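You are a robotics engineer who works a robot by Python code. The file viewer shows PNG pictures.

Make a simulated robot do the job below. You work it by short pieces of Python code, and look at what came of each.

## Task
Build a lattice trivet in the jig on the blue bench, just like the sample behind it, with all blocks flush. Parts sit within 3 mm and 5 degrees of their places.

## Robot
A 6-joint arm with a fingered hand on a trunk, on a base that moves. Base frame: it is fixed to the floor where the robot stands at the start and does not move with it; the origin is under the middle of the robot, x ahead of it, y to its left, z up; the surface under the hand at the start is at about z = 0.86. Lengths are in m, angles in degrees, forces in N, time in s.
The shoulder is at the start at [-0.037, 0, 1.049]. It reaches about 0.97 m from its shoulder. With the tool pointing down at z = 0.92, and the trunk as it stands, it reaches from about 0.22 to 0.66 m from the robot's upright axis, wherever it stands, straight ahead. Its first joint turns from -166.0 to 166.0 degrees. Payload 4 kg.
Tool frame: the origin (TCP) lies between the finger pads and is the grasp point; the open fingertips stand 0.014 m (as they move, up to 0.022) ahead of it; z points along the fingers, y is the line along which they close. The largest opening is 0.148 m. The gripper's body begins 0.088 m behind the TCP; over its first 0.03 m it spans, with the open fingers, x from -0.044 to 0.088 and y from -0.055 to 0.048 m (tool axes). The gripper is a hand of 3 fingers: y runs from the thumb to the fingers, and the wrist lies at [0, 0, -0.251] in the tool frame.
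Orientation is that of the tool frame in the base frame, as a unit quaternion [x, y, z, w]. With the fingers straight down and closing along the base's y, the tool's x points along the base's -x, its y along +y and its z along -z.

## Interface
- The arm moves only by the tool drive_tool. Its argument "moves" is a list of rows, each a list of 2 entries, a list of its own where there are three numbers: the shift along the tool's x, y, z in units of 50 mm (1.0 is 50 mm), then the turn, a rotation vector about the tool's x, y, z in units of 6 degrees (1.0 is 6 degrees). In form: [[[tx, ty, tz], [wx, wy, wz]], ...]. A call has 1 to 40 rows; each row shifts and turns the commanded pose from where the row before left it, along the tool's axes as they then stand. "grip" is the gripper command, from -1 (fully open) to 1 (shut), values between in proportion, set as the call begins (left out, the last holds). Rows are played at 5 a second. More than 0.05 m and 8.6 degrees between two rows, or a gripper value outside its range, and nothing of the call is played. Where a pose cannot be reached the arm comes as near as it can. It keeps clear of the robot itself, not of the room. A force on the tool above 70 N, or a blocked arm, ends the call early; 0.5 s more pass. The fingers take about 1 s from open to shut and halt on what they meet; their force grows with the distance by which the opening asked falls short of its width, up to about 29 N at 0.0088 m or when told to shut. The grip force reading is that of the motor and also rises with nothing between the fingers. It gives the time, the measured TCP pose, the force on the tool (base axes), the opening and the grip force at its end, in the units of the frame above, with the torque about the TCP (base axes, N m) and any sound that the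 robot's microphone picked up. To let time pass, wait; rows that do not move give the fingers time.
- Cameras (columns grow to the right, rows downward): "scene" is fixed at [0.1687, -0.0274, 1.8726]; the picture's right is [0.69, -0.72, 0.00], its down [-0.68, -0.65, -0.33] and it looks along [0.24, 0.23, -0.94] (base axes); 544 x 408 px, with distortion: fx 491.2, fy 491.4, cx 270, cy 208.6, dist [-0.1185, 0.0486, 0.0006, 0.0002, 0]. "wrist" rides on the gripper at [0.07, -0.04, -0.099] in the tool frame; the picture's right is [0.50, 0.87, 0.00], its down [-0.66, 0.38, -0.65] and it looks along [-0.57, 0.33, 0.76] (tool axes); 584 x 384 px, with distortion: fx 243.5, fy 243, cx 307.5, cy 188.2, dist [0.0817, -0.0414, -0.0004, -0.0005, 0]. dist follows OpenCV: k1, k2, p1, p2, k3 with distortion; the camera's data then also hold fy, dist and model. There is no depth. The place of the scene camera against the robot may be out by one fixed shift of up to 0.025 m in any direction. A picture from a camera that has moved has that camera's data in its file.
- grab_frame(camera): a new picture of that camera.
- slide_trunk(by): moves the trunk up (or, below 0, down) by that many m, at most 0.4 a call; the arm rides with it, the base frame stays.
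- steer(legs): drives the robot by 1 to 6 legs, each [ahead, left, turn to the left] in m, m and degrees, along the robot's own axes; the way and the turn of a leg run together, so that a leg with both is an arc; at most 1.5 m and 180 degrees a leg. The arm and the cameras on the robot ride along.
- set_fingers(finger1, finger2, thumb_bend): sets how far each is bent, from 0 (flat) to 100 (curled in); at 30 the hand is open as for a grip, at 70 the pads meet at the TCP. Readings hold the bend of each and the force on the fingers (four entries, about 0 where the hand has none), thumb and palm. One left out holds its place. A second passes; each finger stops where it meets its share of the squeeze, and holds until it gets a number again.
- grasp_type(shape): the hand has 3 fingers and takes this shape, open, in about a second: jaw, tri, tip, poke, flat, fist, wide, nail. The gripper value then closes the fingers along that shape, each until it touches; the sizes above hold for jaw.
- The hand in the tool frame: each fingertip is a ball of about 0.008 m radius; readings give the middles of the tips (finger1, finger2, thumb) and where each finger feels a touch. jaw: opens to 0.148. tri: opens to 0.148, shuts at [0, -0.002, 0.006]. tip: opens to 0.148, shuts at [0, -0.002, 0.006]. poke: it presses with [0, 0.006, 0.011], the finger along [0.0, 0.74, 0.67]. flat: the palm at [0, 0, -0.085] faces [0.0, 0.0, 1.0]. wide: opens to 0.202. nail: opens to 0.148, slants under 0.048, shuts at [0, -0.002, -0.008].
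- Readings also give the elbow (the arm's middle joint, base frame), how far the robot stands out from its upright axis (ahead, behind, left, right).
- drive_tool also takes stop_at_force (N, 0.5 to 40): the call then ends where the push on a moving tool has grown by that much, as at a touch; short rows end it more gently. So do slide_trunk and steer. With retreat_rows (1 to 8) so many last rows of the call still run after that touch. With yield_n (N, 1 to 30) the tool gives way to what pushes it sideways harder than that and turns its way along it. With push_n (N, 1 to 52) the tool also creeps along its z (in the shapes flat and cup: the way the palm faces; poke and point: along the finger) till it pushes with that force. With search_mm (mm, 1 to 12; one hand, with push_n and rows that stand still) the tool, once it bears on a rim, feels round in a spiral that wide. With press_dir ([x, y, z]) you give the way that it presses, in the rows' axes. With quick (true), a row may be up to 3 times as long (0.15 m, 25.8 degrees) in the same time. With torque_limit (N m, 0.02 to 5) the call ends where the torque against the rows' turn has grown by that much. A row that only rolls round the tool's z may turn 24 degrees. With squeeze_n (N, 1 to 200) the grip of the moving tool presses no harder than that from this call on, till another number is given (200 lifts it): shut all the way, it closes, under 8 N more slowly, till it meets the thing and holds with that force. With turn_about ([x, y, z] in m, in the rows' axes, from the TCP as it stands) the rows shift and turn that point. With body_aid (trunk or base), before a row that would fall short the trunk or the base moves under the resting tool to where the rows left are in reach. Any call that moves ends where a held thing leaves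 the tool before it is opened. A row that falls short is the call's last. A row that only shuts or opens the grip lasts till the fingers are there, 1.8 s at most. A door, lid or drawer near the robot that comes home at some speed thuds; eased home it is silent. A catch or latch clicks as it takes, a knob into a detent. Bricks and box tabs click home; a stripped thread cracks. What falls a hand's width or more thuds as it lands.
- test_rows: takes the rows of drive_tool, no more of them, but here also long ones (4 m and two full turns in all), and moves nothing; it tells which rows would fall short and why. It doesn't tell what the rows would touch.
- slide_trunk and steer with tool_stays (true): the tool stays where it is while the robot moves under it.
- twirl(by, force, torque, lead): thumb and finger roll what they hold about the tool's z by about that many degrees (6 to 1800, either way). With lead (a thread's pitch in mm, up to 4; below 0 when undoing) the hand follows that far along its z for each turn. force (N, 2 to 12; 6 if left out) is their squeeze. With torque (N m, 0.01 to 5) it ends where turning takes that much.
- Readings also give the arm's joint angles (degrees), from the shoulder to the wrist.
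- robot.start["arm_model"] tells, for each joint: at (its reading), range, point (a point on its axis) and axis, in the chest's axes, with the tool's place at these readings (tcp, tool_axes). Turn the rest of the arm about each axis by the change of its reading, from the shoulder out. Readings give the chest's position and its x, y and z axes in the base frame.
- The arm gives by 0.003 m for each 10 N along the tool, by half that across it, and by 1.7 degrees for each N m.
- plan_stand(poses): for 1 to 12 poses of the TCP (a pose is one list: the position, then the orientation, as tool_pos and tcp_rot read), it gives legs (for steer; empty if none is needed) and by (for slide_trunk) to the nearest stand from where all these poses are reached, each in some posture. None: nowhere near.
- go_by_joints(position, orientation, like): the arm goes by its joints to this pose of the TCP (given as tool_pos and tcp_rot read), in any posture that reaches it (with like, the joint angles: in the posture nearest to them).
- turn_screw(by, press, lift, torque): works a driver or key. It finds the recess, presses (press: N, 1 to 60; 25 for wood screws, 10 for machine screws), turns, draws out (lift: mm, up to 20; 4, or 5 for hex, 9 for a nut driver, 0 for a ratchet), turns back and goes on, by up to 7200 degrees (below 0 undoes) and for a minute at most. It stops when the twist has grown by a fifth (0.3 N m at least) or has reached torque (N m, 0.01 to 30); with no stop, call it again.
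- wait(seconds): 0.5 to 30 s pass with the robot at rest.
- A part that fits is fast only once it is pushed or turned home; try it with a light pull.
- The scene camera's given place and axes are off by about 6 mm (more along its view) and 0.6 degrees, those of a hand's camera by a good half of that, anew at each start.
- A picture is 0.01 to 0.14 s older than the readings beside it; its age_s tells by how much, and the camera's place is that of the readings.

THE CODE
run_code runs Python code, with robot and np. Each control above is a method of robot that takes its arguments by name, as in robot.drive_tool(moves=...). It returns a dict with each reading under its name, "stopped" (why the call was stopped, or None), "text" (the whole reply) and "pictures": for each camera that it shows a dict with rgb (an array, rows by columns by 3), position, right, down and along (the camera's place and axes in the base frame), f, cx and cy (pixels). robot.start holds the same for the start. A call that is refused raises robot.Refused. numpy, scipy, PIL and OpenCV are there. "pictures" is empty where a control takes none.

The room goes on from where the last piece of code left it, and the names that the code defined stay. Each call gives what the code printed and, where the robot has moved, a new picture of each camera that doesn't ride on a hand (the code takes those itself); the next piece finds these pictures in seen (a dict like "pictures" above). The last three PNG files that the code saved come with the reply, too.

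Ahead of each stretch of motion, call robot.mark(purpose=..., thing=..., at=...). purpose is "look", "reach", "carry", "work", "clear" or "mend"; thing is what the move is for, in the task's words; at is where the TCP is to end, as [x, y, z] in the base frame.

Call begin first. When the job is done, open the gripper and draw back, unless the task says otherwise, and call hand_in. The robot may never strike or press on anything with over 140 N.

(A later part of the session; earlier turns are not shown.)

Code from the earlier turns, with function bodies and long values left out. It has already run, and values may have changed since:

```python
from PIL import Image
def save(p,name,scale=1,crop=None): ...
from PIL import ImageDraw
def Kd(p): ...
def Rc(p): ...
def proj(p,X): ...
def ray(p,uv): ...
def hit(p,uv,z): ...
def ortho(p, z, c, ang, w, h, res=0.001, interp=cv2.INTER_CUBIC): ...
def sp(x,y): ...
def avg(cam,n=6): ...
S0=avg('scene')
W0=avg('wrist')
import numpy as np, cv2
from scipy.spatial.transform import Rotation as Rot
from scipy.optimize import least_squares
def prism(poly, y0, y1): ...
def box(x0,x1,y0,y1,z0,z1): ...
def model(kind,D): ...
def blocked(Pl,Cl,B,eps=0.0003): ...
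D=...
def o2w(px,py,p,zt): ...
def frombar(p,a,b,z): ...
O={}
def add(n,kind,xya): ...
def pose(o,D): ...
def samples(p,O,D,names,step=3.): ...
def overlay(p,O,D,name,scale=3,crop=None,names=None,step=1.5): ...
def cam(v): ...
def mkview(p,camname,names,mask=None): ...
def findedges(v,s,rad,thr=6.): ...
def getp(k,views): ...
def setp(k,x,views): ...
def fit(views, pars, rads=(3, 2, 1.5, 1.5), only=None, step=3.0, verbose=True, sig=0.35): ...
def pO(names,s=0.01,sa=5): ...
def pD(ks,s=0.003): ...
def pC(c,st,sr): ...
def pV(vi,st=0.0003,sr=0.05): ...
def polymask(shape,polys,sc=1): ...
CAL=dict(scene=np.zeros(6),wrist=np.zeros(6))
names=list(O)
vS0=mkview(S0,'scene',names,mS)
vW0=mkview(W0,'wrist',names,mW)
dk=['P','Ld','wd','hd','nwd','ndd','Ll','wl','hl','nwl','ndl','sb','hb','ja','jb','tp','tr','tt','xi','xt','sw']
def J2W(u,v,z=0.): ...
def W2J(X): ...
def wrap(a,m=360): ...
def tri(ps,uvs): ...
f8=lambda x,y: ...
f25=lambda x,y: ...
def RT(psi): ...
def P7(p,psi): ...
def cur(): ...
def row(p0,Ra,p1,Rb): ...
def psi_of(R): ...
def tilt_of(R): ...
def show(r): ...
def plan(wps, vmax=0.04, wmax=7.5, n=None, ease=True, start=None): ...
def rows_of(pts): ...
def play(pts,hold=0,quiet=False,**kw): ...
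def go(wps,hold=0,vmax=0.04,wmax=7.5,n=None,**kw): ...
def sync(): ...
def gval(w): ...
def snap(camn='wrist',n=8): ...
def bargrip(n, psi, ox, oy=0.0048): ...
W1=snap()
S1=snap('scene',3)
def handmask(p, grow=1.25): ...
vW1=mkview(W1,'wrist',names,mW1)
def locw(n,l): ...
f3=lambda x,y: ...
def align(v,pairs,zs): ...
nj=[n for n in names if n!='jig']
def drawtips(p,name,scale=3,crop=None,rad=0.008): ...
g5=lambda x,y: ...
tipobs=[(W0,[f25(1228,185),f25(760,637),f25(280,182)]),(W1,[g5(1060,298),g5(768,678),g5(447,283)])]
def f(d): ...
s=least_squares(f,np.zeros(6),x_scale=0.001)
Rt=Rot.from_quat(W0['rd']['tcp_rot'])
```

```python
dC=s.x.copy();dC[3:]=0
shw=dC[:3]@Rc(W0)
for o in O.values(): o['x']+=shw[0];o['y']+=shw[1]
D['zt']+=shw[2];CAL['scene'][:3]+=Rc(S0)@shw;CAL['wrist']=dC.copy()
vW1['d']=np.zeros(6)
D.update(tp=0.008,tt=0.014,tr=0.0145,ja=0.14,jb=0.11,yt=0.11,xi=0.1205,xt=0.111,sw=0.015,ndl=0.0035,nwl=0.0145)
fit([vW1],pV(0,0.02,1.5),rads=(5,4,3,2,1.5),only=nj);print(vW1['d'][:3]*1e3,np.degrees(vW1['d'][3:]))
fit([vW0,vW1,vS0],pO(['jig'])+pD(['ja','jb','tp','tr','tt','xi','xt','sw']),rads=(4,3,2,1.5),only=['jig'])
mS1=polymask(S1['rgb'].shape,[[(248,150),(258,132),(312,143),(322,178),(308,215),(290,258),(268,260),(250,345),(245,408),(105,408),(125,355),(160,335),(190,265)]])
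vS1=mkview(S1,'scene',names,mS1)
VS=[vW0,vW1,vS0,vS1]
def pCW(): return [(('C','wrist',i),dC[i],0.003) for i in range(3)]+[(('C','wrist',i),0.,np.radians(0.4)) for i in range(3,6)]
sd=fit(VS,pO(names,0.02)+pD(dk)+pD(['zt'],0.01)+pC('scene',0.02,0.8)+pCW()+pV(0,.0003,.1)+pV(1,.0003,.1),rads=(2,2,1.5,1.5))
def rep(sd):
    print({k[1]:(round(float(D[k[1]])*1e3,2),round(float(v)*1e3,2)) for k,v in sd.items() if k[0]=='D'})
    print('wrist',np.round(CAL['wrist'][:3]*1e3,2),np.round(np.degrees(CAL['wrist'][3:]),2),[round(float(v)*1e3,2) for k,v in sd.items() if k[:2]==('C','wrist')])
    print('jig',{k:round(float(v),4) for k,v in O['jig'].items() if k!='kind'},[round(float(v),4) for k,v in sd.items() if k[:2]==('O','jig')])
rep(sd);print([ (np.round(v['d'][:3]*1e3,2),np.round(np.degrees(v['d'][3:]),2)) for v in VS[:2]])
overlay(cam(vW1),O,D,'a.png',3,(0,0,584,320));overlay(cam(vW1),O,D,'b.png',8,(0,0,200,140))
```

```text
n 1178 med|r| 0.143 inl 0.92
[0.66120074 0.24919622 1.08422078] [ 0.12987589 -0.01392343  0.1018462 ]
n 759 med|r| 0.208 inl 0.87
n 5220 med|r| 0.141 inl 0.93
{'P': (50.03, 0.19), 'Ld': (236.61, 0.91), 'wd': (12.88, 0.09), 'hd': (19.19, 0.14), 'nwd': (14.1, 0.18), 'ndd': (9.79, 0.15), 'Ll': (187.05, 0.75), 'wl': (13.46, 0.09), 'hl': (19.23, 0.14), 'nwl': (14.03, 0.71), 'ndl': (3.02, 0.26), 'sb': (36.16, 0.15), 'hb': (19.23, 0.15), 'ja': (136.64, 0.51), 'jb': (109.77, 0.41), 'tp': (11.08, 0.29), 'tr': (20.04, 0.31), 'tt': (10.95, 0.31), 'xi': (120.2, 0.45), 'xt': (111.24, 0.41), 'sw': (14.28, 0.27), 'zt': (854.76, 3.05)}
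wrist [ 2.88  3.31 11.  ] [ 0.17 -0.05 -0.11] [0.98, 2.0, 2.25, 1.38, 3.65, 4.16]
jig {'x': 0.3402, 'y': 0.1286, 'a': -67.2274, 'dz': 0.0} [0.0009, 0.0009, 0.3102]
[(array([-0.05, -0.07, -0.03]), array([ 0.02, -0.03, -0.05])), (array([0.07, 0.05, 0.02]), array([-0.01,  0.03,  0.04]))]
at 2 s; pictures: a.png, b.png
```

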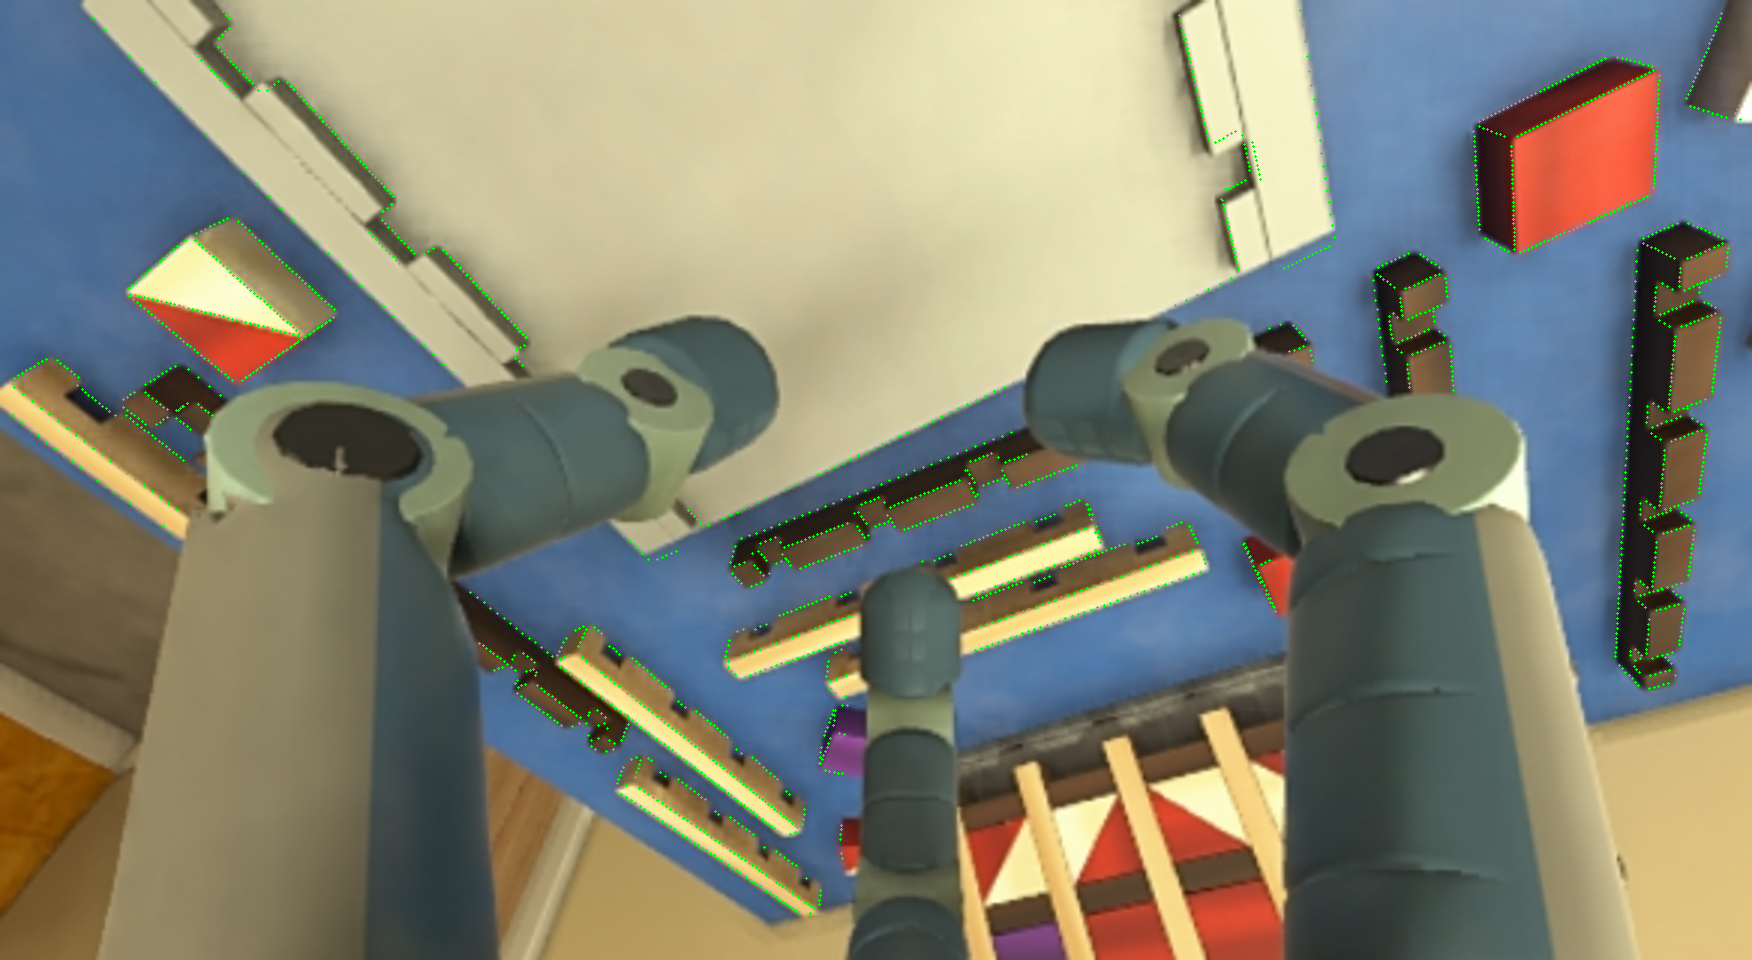

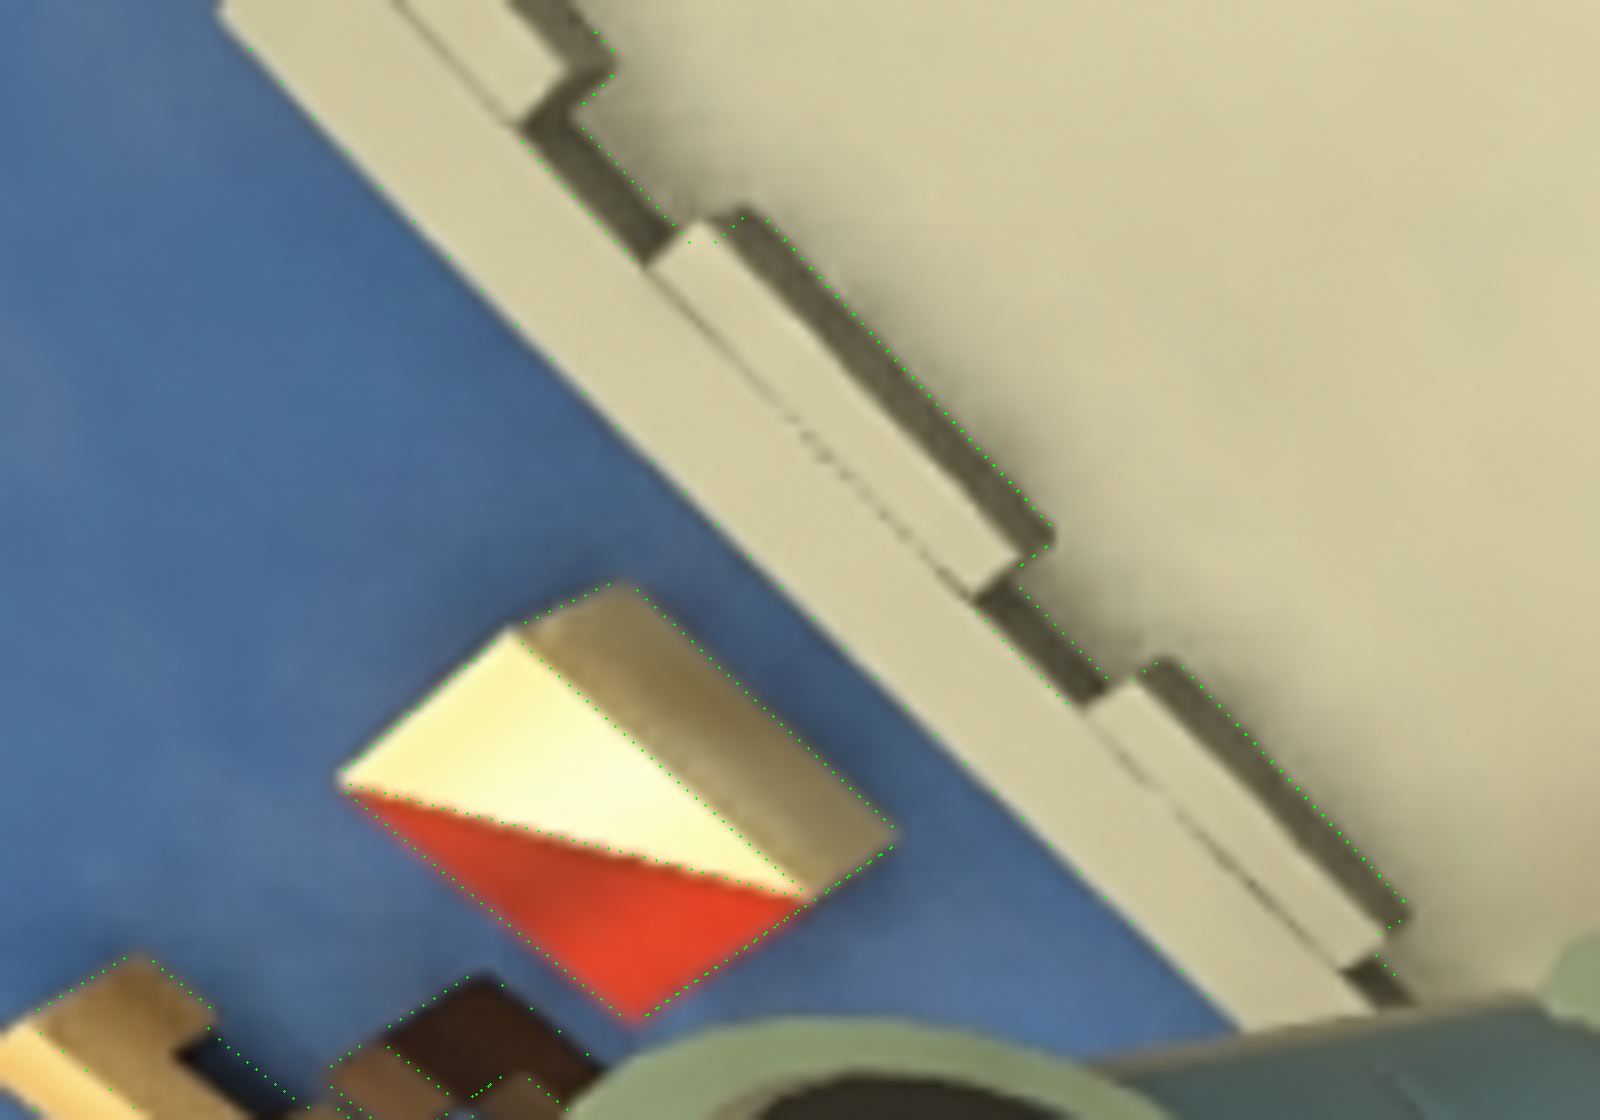

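```python
src=open('lib.py').read()
src=src.replace("B.append([min(s*xi,s*a),max(s*xi,s*a),-b,b,0,tr])","jo,jr=D['jo'],D['yt'];B.append([min(s*xi,s*jo),max(s*xi,s*jo),-jr,jr,0,tr])")
src=src.replace("E.append(([s*a,-b,tr],[s*a,b,tr],Z,[s,0,0]))","E.append(([s*a,-b,tp],[s*a,b,tp],Z,[s,0,0]))")
src=src.replace("for t in(-1,1): E.append(([s*xi,t*b,tr],[s*a,t*b,tr],Z,[0,t,0]))","pass")
open('lib.py','w').write(src);exec(src)
D.update(jo=0.134,ja=0.142,tt=0.019,tr=0.020,tp=0.011,yt=0.104)
jk=['ja','jb','tp','tr','tt','xi','xt','sw']
sd=fit(VS,pO(['jig'])+pD(jk),rads=(2,2,1.5,1.5),only=['jig']);rep(sd)
overlay(cam(vW1),O,D,'a.png',8,(0,0,200,140),['jig']);overlay(cam(vW1),O,D,'b.png',10,(370,0,470,110),['jig']);overlay(cam(vS1),O,D,'c.png',9,(230,210,370,350),['jig'],3)
```

```text
n 876 med|r| 0.184 inl 0.93
{'ja': (140.01, 0.11), 'jb': (109.67, 0.1), 'tp': (11.36, 0.19), 'tr': (19.52, 0.31), 'tt': (19.52, 0.21), 'xi': (119.47, 0.13), 'xt': (110.12, 0.08), 'sw': (14.15, 0.17)}
wrist [ 2.88  3.31 11.  ] [ 0.17 -0.05 -0.11] []
jig {'x': 0.3404, 'y': 0.1278, 'a': -67.2314, 'dz': 0.0} [0.0001, 0.0, 0.0289]
at 2 s; pictures: a.png, b.png, c.png
```

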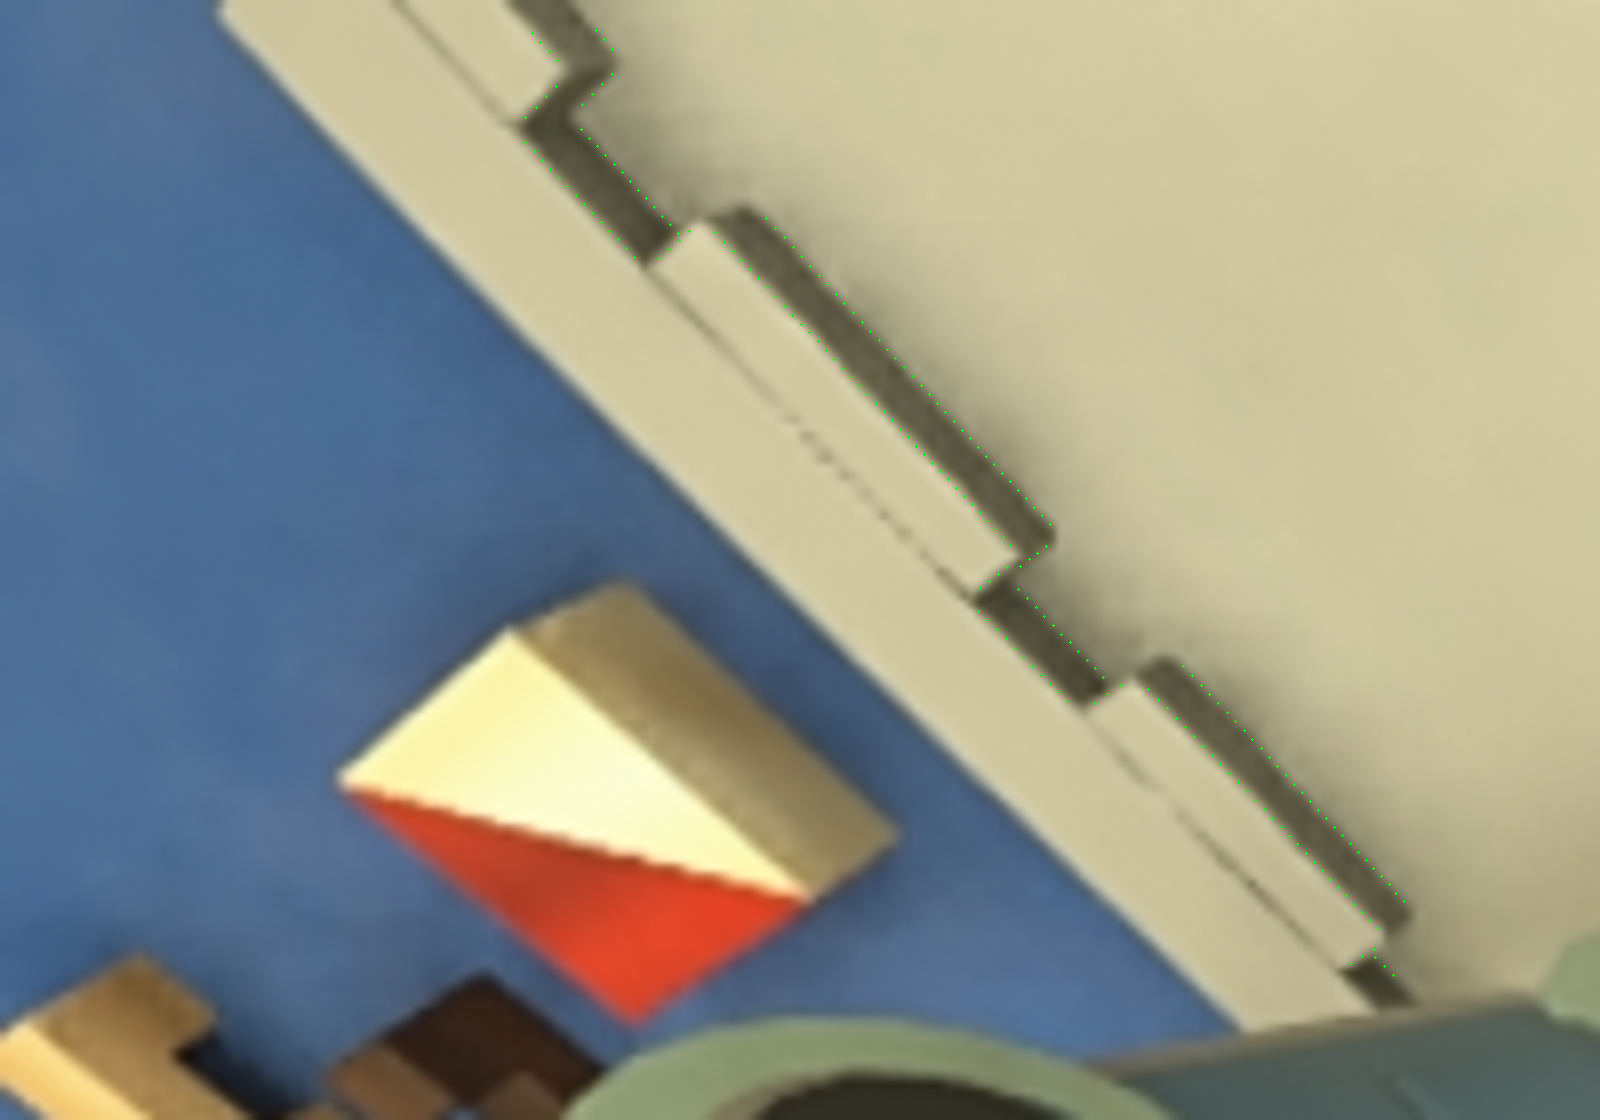

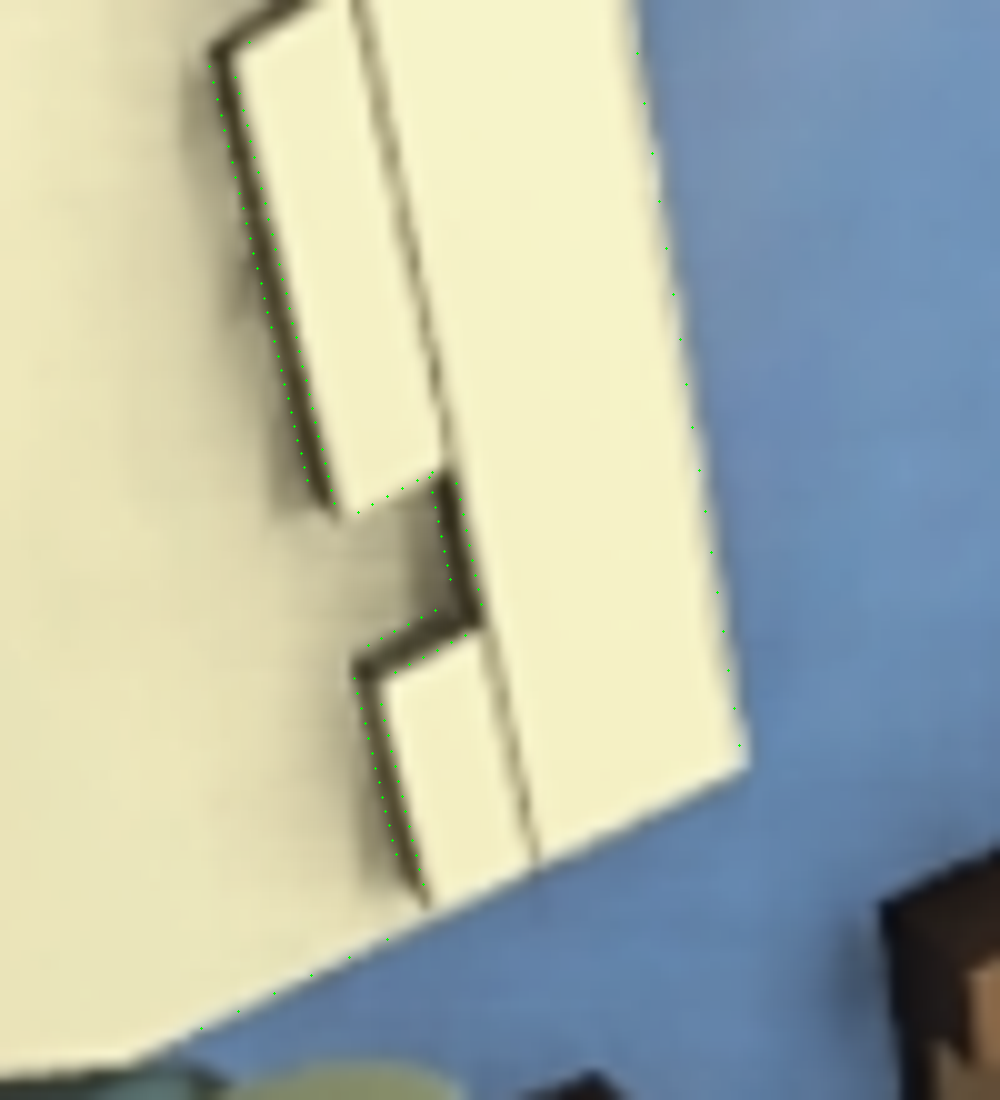

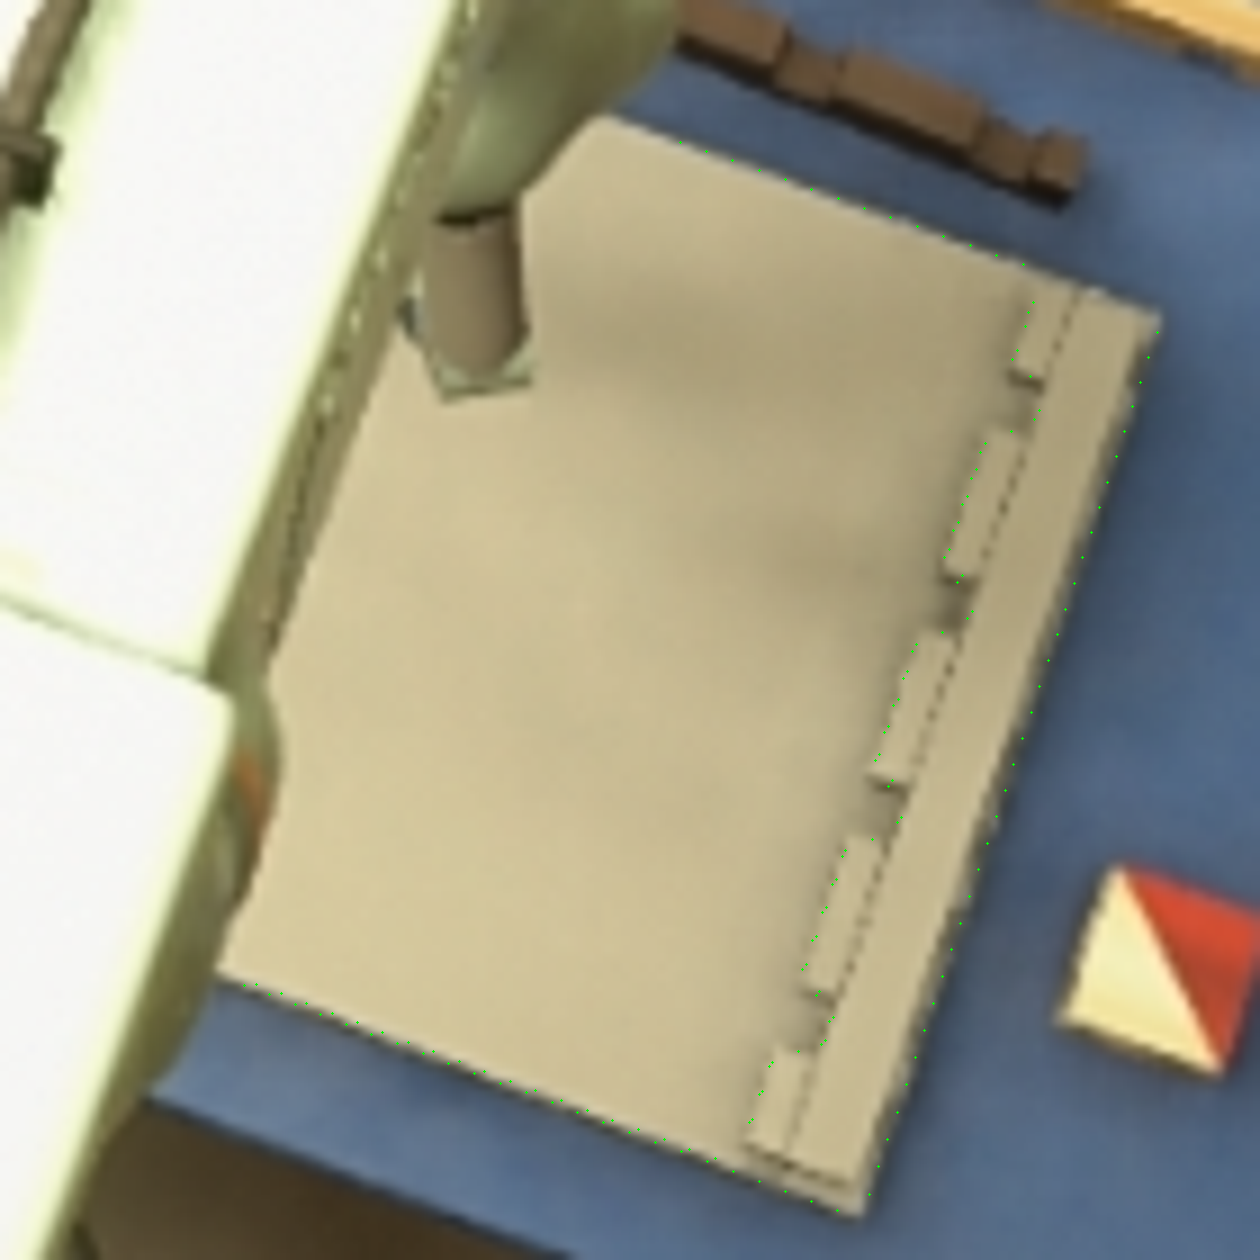

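```python
sd=fit(VS,pO(names,0.02)+pD(dk)+pD(['zt'],0.01)+pC('scene',0.02,0.8)+pCW()+pV(0,.0003,.1)+pV(1,.0003,.1),rads=(1.5,1.5));rep(sd)
psi=O['d1']['a'];g=bargrip('d1',psi,-0.025,0.0055);print(g,W2J(g)*1e3,psi)
r=go([([g[0],g[1],0.918],psi)],grip=gval(0.034),hold=1)
W2=snap();save(W2,'a.png',2.5)
```

```text
n 5185 med|r| 0.139 inl 0.93
{'P': (50.02, 0.19), 'Ld': (236.49, 0.91), 'wd': (12.87, 0.09), 'hd': (19.18, 0.14), 'nwd': (14.08, 0.18), 'ndd': (9.79, 0.15), 'Ll': (186.95, 0.75), 'wl': (13.46, 0.09), 'hl': (19.22, 0.14), 'nwl': (13.98, 0.72), 'ndl': (3.01, 0.26), 'sb': (36.15, 0.15), 'hb': (19.24, 0.15), 'ja': (139.89, 0.51), 'jb': (109.57, 0.41), 'tp': (11.53, 0.28), 'tr': (19.7, 0.38), 'tt': (19.68, 0.3), 'xi': (119.37, 0.45), 'xt': (110.03, 0.4), 'sw': (14.09, 0.18), 'zt': (854.9, 3.05)}
wrist [ 2.78  3.8  11.32] [ 0.15 -0.07 -0.06] [0.98, 2.0, 2.25, 1.38, 3.65, 4.16]
jig {'x': 0.3409, 'y': 0.1278, 'a': -67.1806, 'dz': 0.0} [0.0009, 0.0008, 0.3099]
[0.46438112 0.21469313 0.        ] [ -32.23922973  147.48671517 -854.90158379] -70.0325961609808
t 3.7 stop None p [0.4638 0.214  0.9154] uvz [-31.8 146.7  60.5] psi -70.21 tilt [-0.09  0.07] F [-0.4, -0.6, -0.3] M [-0.01, 0.01, -0.02] w 0.0333 ff 0.0
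   err mm [-0.58 -0.69 -2.6 ] deg [ 0.07  0.09 -0.18] j [-24.3, 24.9, 0.0, 91.1, -5.0, 54.7, 7.0] tips [[21.4, 12.6, 6.2], [-21.9, 11.8, 5.5], [-0.2, -25.4, 6.0]] fF [0.1, 0.0, 0.0, 0.1, 0.0, 0.1]
at 4 s; pictures: scene, a.png
```

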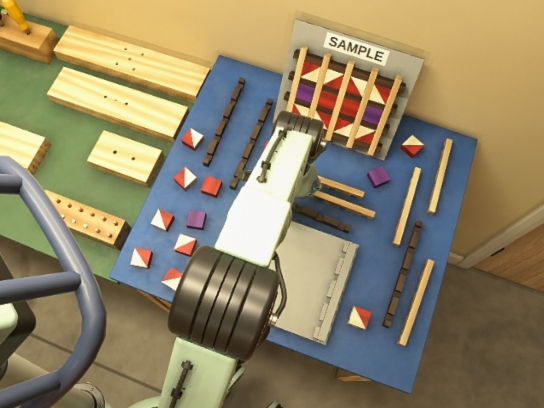

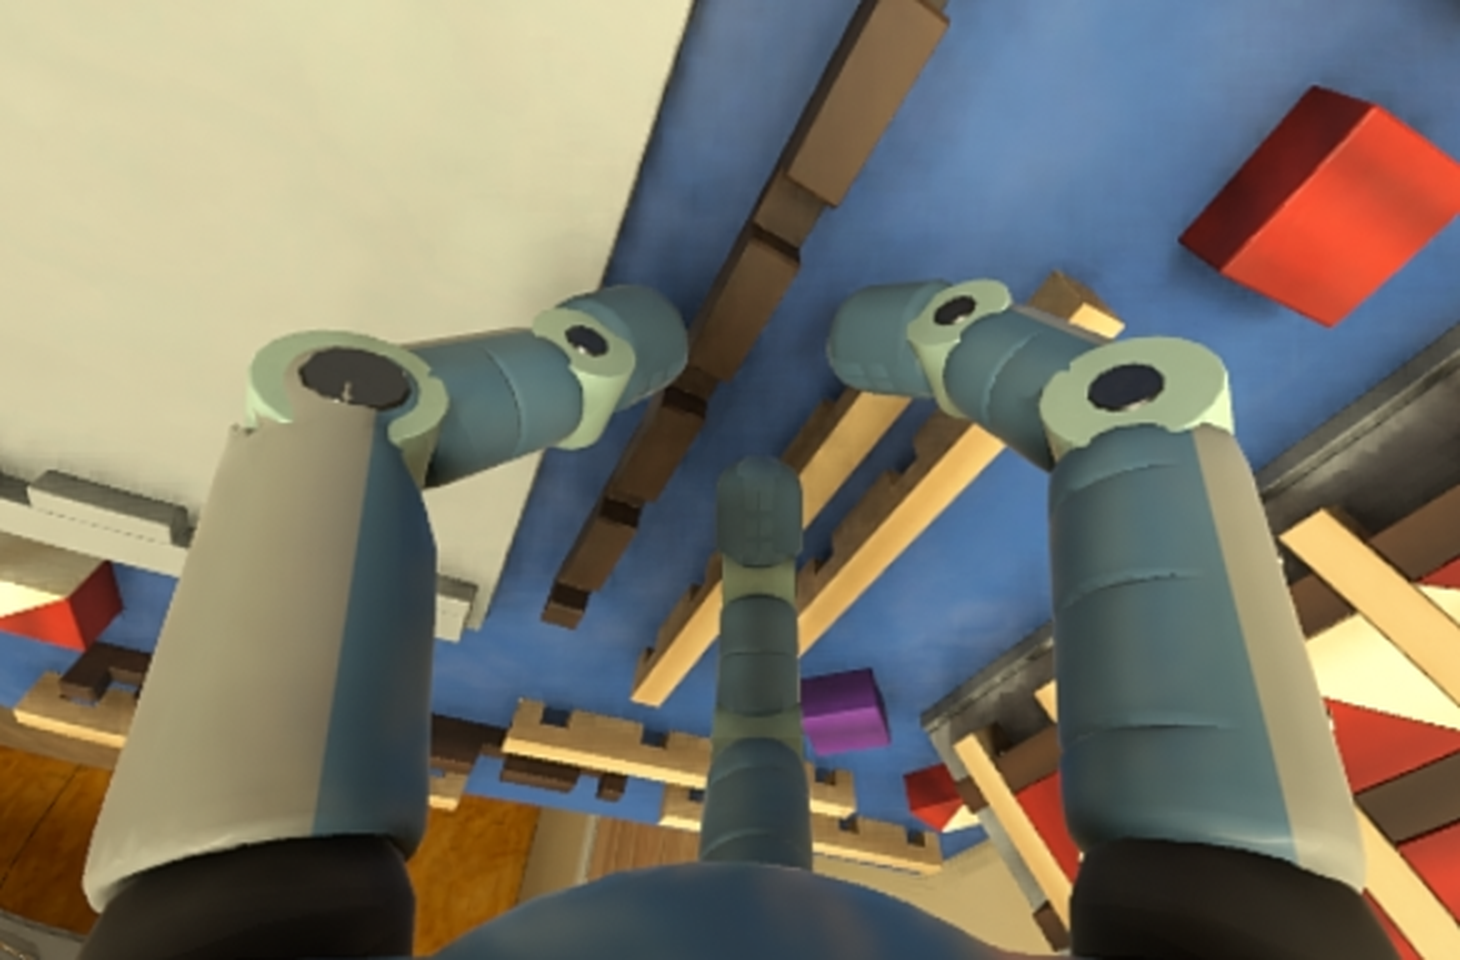

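```python
def handmask(p):
    rd=p['rd'];R=Rot.from_quat(rd['tcp_rot']);t=np.array(rd['tool_pos']);c_=cam(dict(raw=p,cam='wrist',d=np.zeros(6)))
    tips=np.array(rd['fingertips']);m=np.zeros(p['rgb'].shape[:2],np.uint8)
    th=np.linspace(0,2*np.pi,24)[:,None]
    def ball(C,rad):
        C=R.apply(C)+t;d=C-c_['position'];d/=np.linalg.norm(d);a=np.cross(d,[1,0,0]);a/=np.linalg.norm(a);b=np.cross(d,a)
        return proj(c_,C+rad*(a*np.cos(th)+b*np.sin(th)))
    kk=np.clip((np.hypot(*tips[2,:2])-0.018)/(0.0326-0.018),0,1.3)
    k1=np.clip((np.hypot(*tips[0,:2])-0.018)/(0.0326-0.018),0,1.3)
    sL=(1-kk)*130;sR=-(1-k1)*100
    L=np.array([(160+sL,360),(215+sL,310),(340+sL,315),(400+sL,370),(390+sL,490),(415+sL*.4,620),(428,960),(50,960),(60+sL*.2,870),(145+sL*.9,450)])
    Rr=np.array([(1040+sR,390),(1130+sR,320),(1240+sR,322),(1270+sR,440),(1375+sR*.2,880),(1420,960),(1060,960),(1040+sR,470)])
    polys=[L/2.5,Rr/2.5,np.array([(712,560),(808,560),(820,960),(695,960)])/2.5,np.array([(400,960),(560,880),(760,850),(960,890),(1060,960)])/2.5]
    for i,kn in((0,np.array([(1045+sR,480),(1160+sR,340),(1100+sR,420)])/2.5),(2,np.array([(380+sL,495),(340+sL,325),(340+sL,420)])/2.5),(1,np.array([(715,640),(805,640)])/2.5)):
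        u=tips[i]*[1,1,0];u/=np.linalg.norm(u)
        b1=ball(tips[i],0.0112);b2=ball(tips[i]+u*0.012+[0,0,-0.017],0.0135)
        polys.append(cv2.convexHull(np.r_[b1,b2].astype(np.float32))[:,0]);polys.append(cv2.convexHull(np.r_[b2,kn].astype(np.float32))[:,0])
    return polymask(m.shape,polys)
def showmask(p,m,name):
    im=p['rgb'].copy();e=cv2.morphologyEx(m.astype(np.uint8),cv2.MORPH_GRADIENT,np.ones((2,2),np.uint8))>0;im[e]=(255,0,255);q=dict(p);q['rgb']=im;return q
vW2=mkview(W2,'wrist',names,handmask(W2))
fit([vW2],pV(0,0.003,0.5),rads=(5,4,3,2,1.5));print(vW2['d'][:3]*1e3,np.degrees(vW2['d'][3:]))
VS=[vW0,vW1,vW2,vS0,vS1]
sd=fit(VS,pO(names,0.02)+pD(dk)+pD(['zt'],0.01)+pC('scene',0.02,0.8)+pCW()+sum([pV(i,.0003,.1) for i in range(3)],[]),rads=(2,1.5,1.5));rep(sd)
print([ (np.round(v['d'][:3]*1e3,2),np.round(np.degrees(v['d'][3:]),2)) for v in VS[:3]])
overlay(showmask(cam(vW2),vW2['mask'],''),O,D,'a.png',3)
psi=O['d1']['a'];g=bargrip('d1',psi,-0.025,0.0055);print(g,W2J(g)*1e3,psi)
for W in (W0,W1,W2):
    R=Rot.from_quat(W['rd']['tcp_rot']);print(R.inv().apply(W['position']-W['rd']['tool_pos']),R.inv().apply(Rc(W)).round(4).tolist())
```

```text
n 1164 med|r| 0.187 inl 0.88
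[-0.3433576  -1.78592018  0.12329932] [0.13242398 0.05234298 0.00754003]
n 6349 med|r| 0.144 inl 0.93
{'P': (49.84, 0.12), 'Ld': (235.71, 0.56), 'wd': (12.86, 0.06), 'hd': (19.12, 0.1), 'nwd': (14.15, 0.12), 'ndd': (9.77, 0.12), 'Ll': (186.26, 0.47), 'wl': (13.31, 0.07), 'hl': (19.17, 0.09), 'nwl': (13.94, 0.69), 'ndl': (2.54, 0.21), 'sb': (35.96, 0.1), 'hb': (19.11, 0.09), 'ja': (139.33, 0.3), 'jb': (109.18, 0.25), 'tp': (11.69, 0.16), 'tr': (19.83, 0.26), 'tt': (19.84, 0.17), 'xi': (118.89, 0.27), 'xt': (109.59, 0.24), 'sw': (14.0, 0.16), 'zt': (855.99, 2.9)}
wrist [ 1.88  4.32 11.85] [ 0.18  0.05 -0.22] [0.84, 1.95, 2.21, 1.1, 3.19, 3.65]
jig {'x': 0.3416, 'y': 0.127, 'a': -67.3949, 'dz': 0.0} [0.0006, 0.0006, 0.2713]
[(array([ 0.  , -0.2 , -0.06]), array([-0.01, -0.01, -0.04])), (array([ 0.1 ,  0.43, -0.  ]), array([-0.01, -0.01,  0.04])), (array([-0.09, -0.24,  0.05]), array([ 0.03,  0.02, -0.02]))]
[0.46498607 0.21338125 0.        ] [ -32.31862911  147.06316809 -855.98605414] -70.25420850039161
[ 0.0712 -0.0409 -0.1008] [[0.4997, 0.8662, -0.0011], [-0.6554, 0.3774, -0.6542], [-0.5663, 0.3275, 0.7563]]
[ 0.07154829 -0.04104754 -0.10047419] [[0.5002, 0.866, 0.0017], [-0.6537, 0.3788, -0.6552], [-0.5679, 0.3266, 0.7555]]
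[ 0.06992897 -0.03952355 -0.10134031] [[0.501, 0.8654, -0.0011], [-0.6556, 0.3786, -0.6533], [-0.565, 0.328, 0.7571]]
at 4 s; pictures: a.png
```

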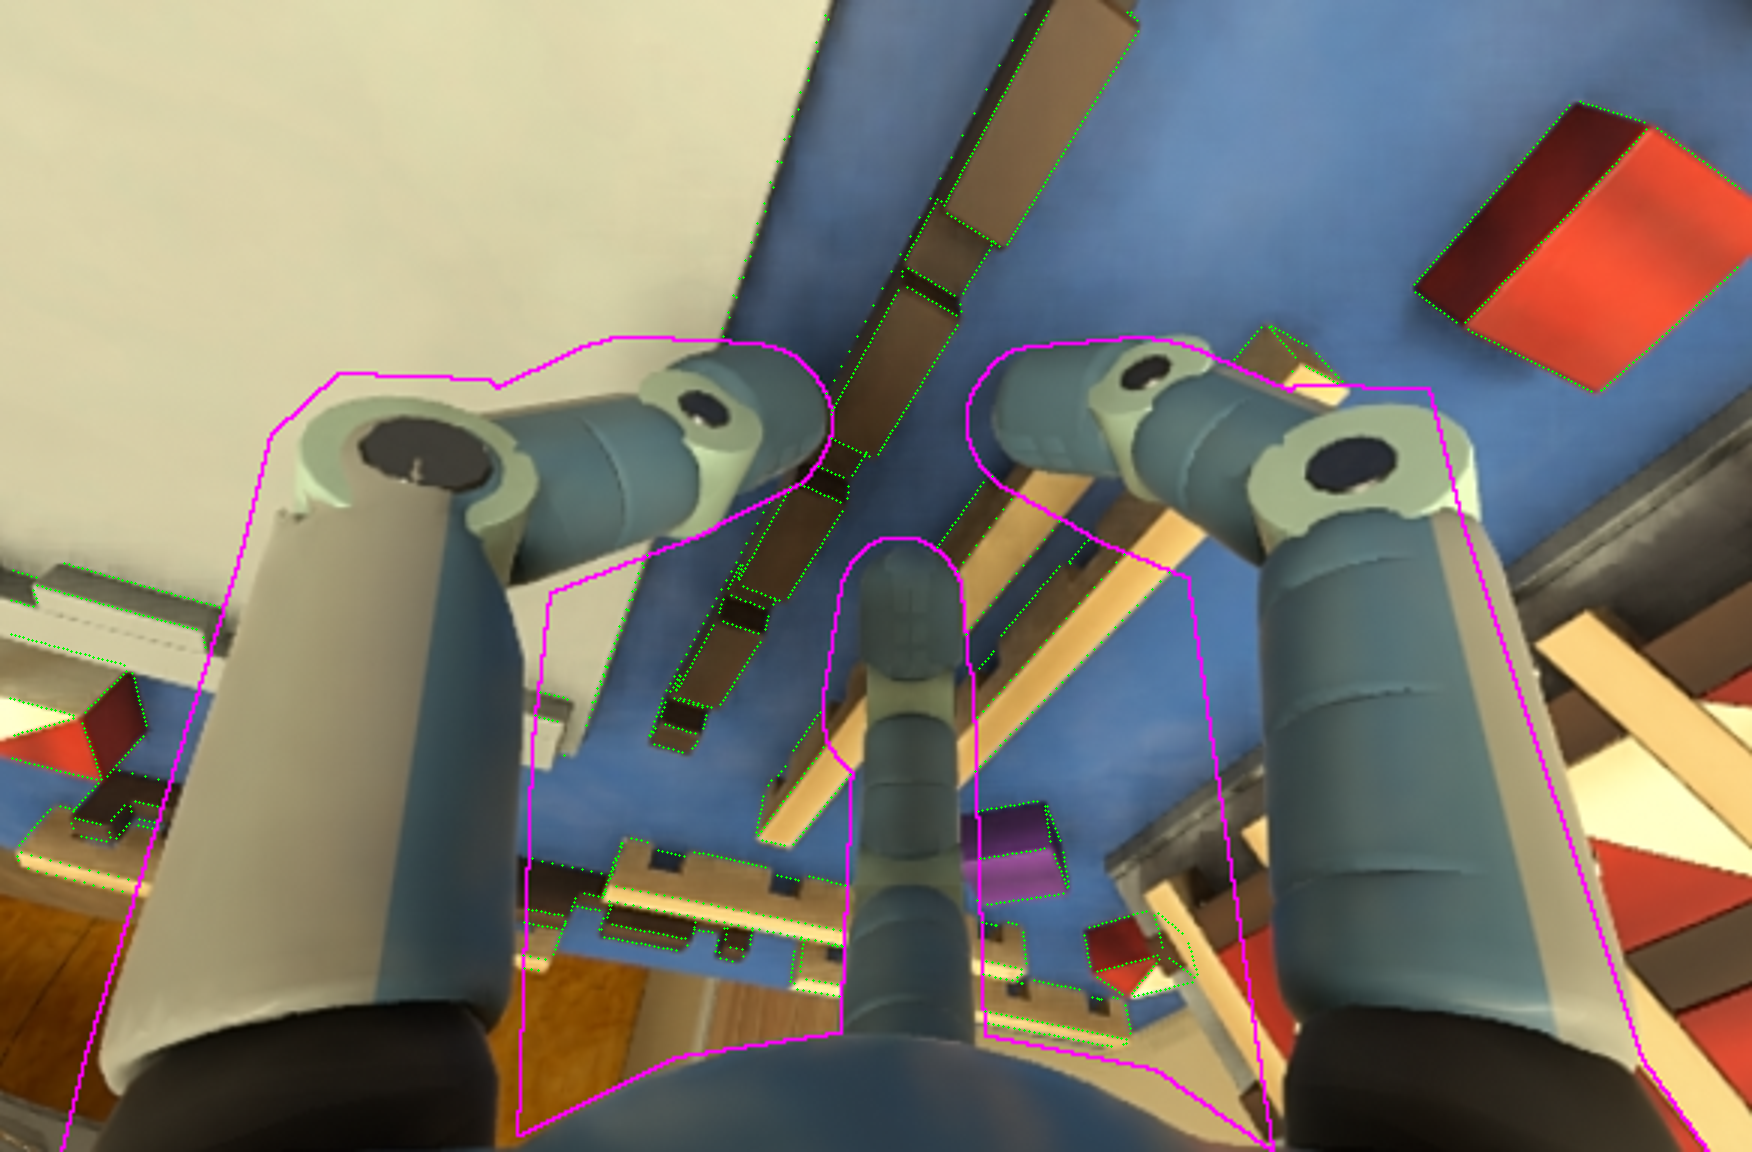

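```python
D.update(ndl=0.0096)
sd=fit(VS,pO(names,0.02)+pD(dk)+pD(['zt'],0.01)+pC('scene',0.02,0.8)+pCW()+sum([pV(i,.0003,.1) for i in range(3)],[]),rads=(1.5,1.5));rep(sd)
vv=dict(raw=W2,cam='wrist',d=np.zeros(6))
drawtips(cam(vv),'a.png',8,(210,90,410,240),0.0095)
vv=dict(raw=W0,cam='wrist',d=np.zeros(6))
drawtips(cam(vv),'b.png',3,(0,0,584,300),0.0095)
```

```text
n 6479 med|r| 0.145 inl 0.93
{'P': (49.82, 0.12), 'Ld': (235.6, 0.56), 'wd': (12.86, 0.06), 'hd': (19.11, 0.1), 'nwd': (14.15, 0.12), 'ndd': (9.76, 0.12), 'Ll': (186.18, 0.46), 'wl': (13.3, 0.07), 'hl': (19.16, 0.09), 'nwl': (13.51, 0.21), 'ndl': (9.87, 0.15), 'sb': (35.94, 0.1), 'hb': (19.09, 0.09), 'ja': (139.28, 0.3), 'jb': (109.13, 0.24), 'tp': (11.66, 0.16), 'tr': (19.8, 0.26), 'tt': (19.81, 0.17), 'xi': (118.84, 0.27), 'xt': (109.54, 0.24), 'sw': (13.99, 0.16), 'zt': (856.21, 2.9)}
wrist [ 1.91  4.46 11.86] [ 0.19  0.07 -0.24] [0.83, 1.95, 2.21, 1.1, 3.19, 3.65]
jig {'x': 0.3417, 'y': 0.127, 'a': -67.4211, 'dz': 0.0} [0.0006, 0.0006, 0.2712]
at 4 s; pictures: a.png, b.png
```

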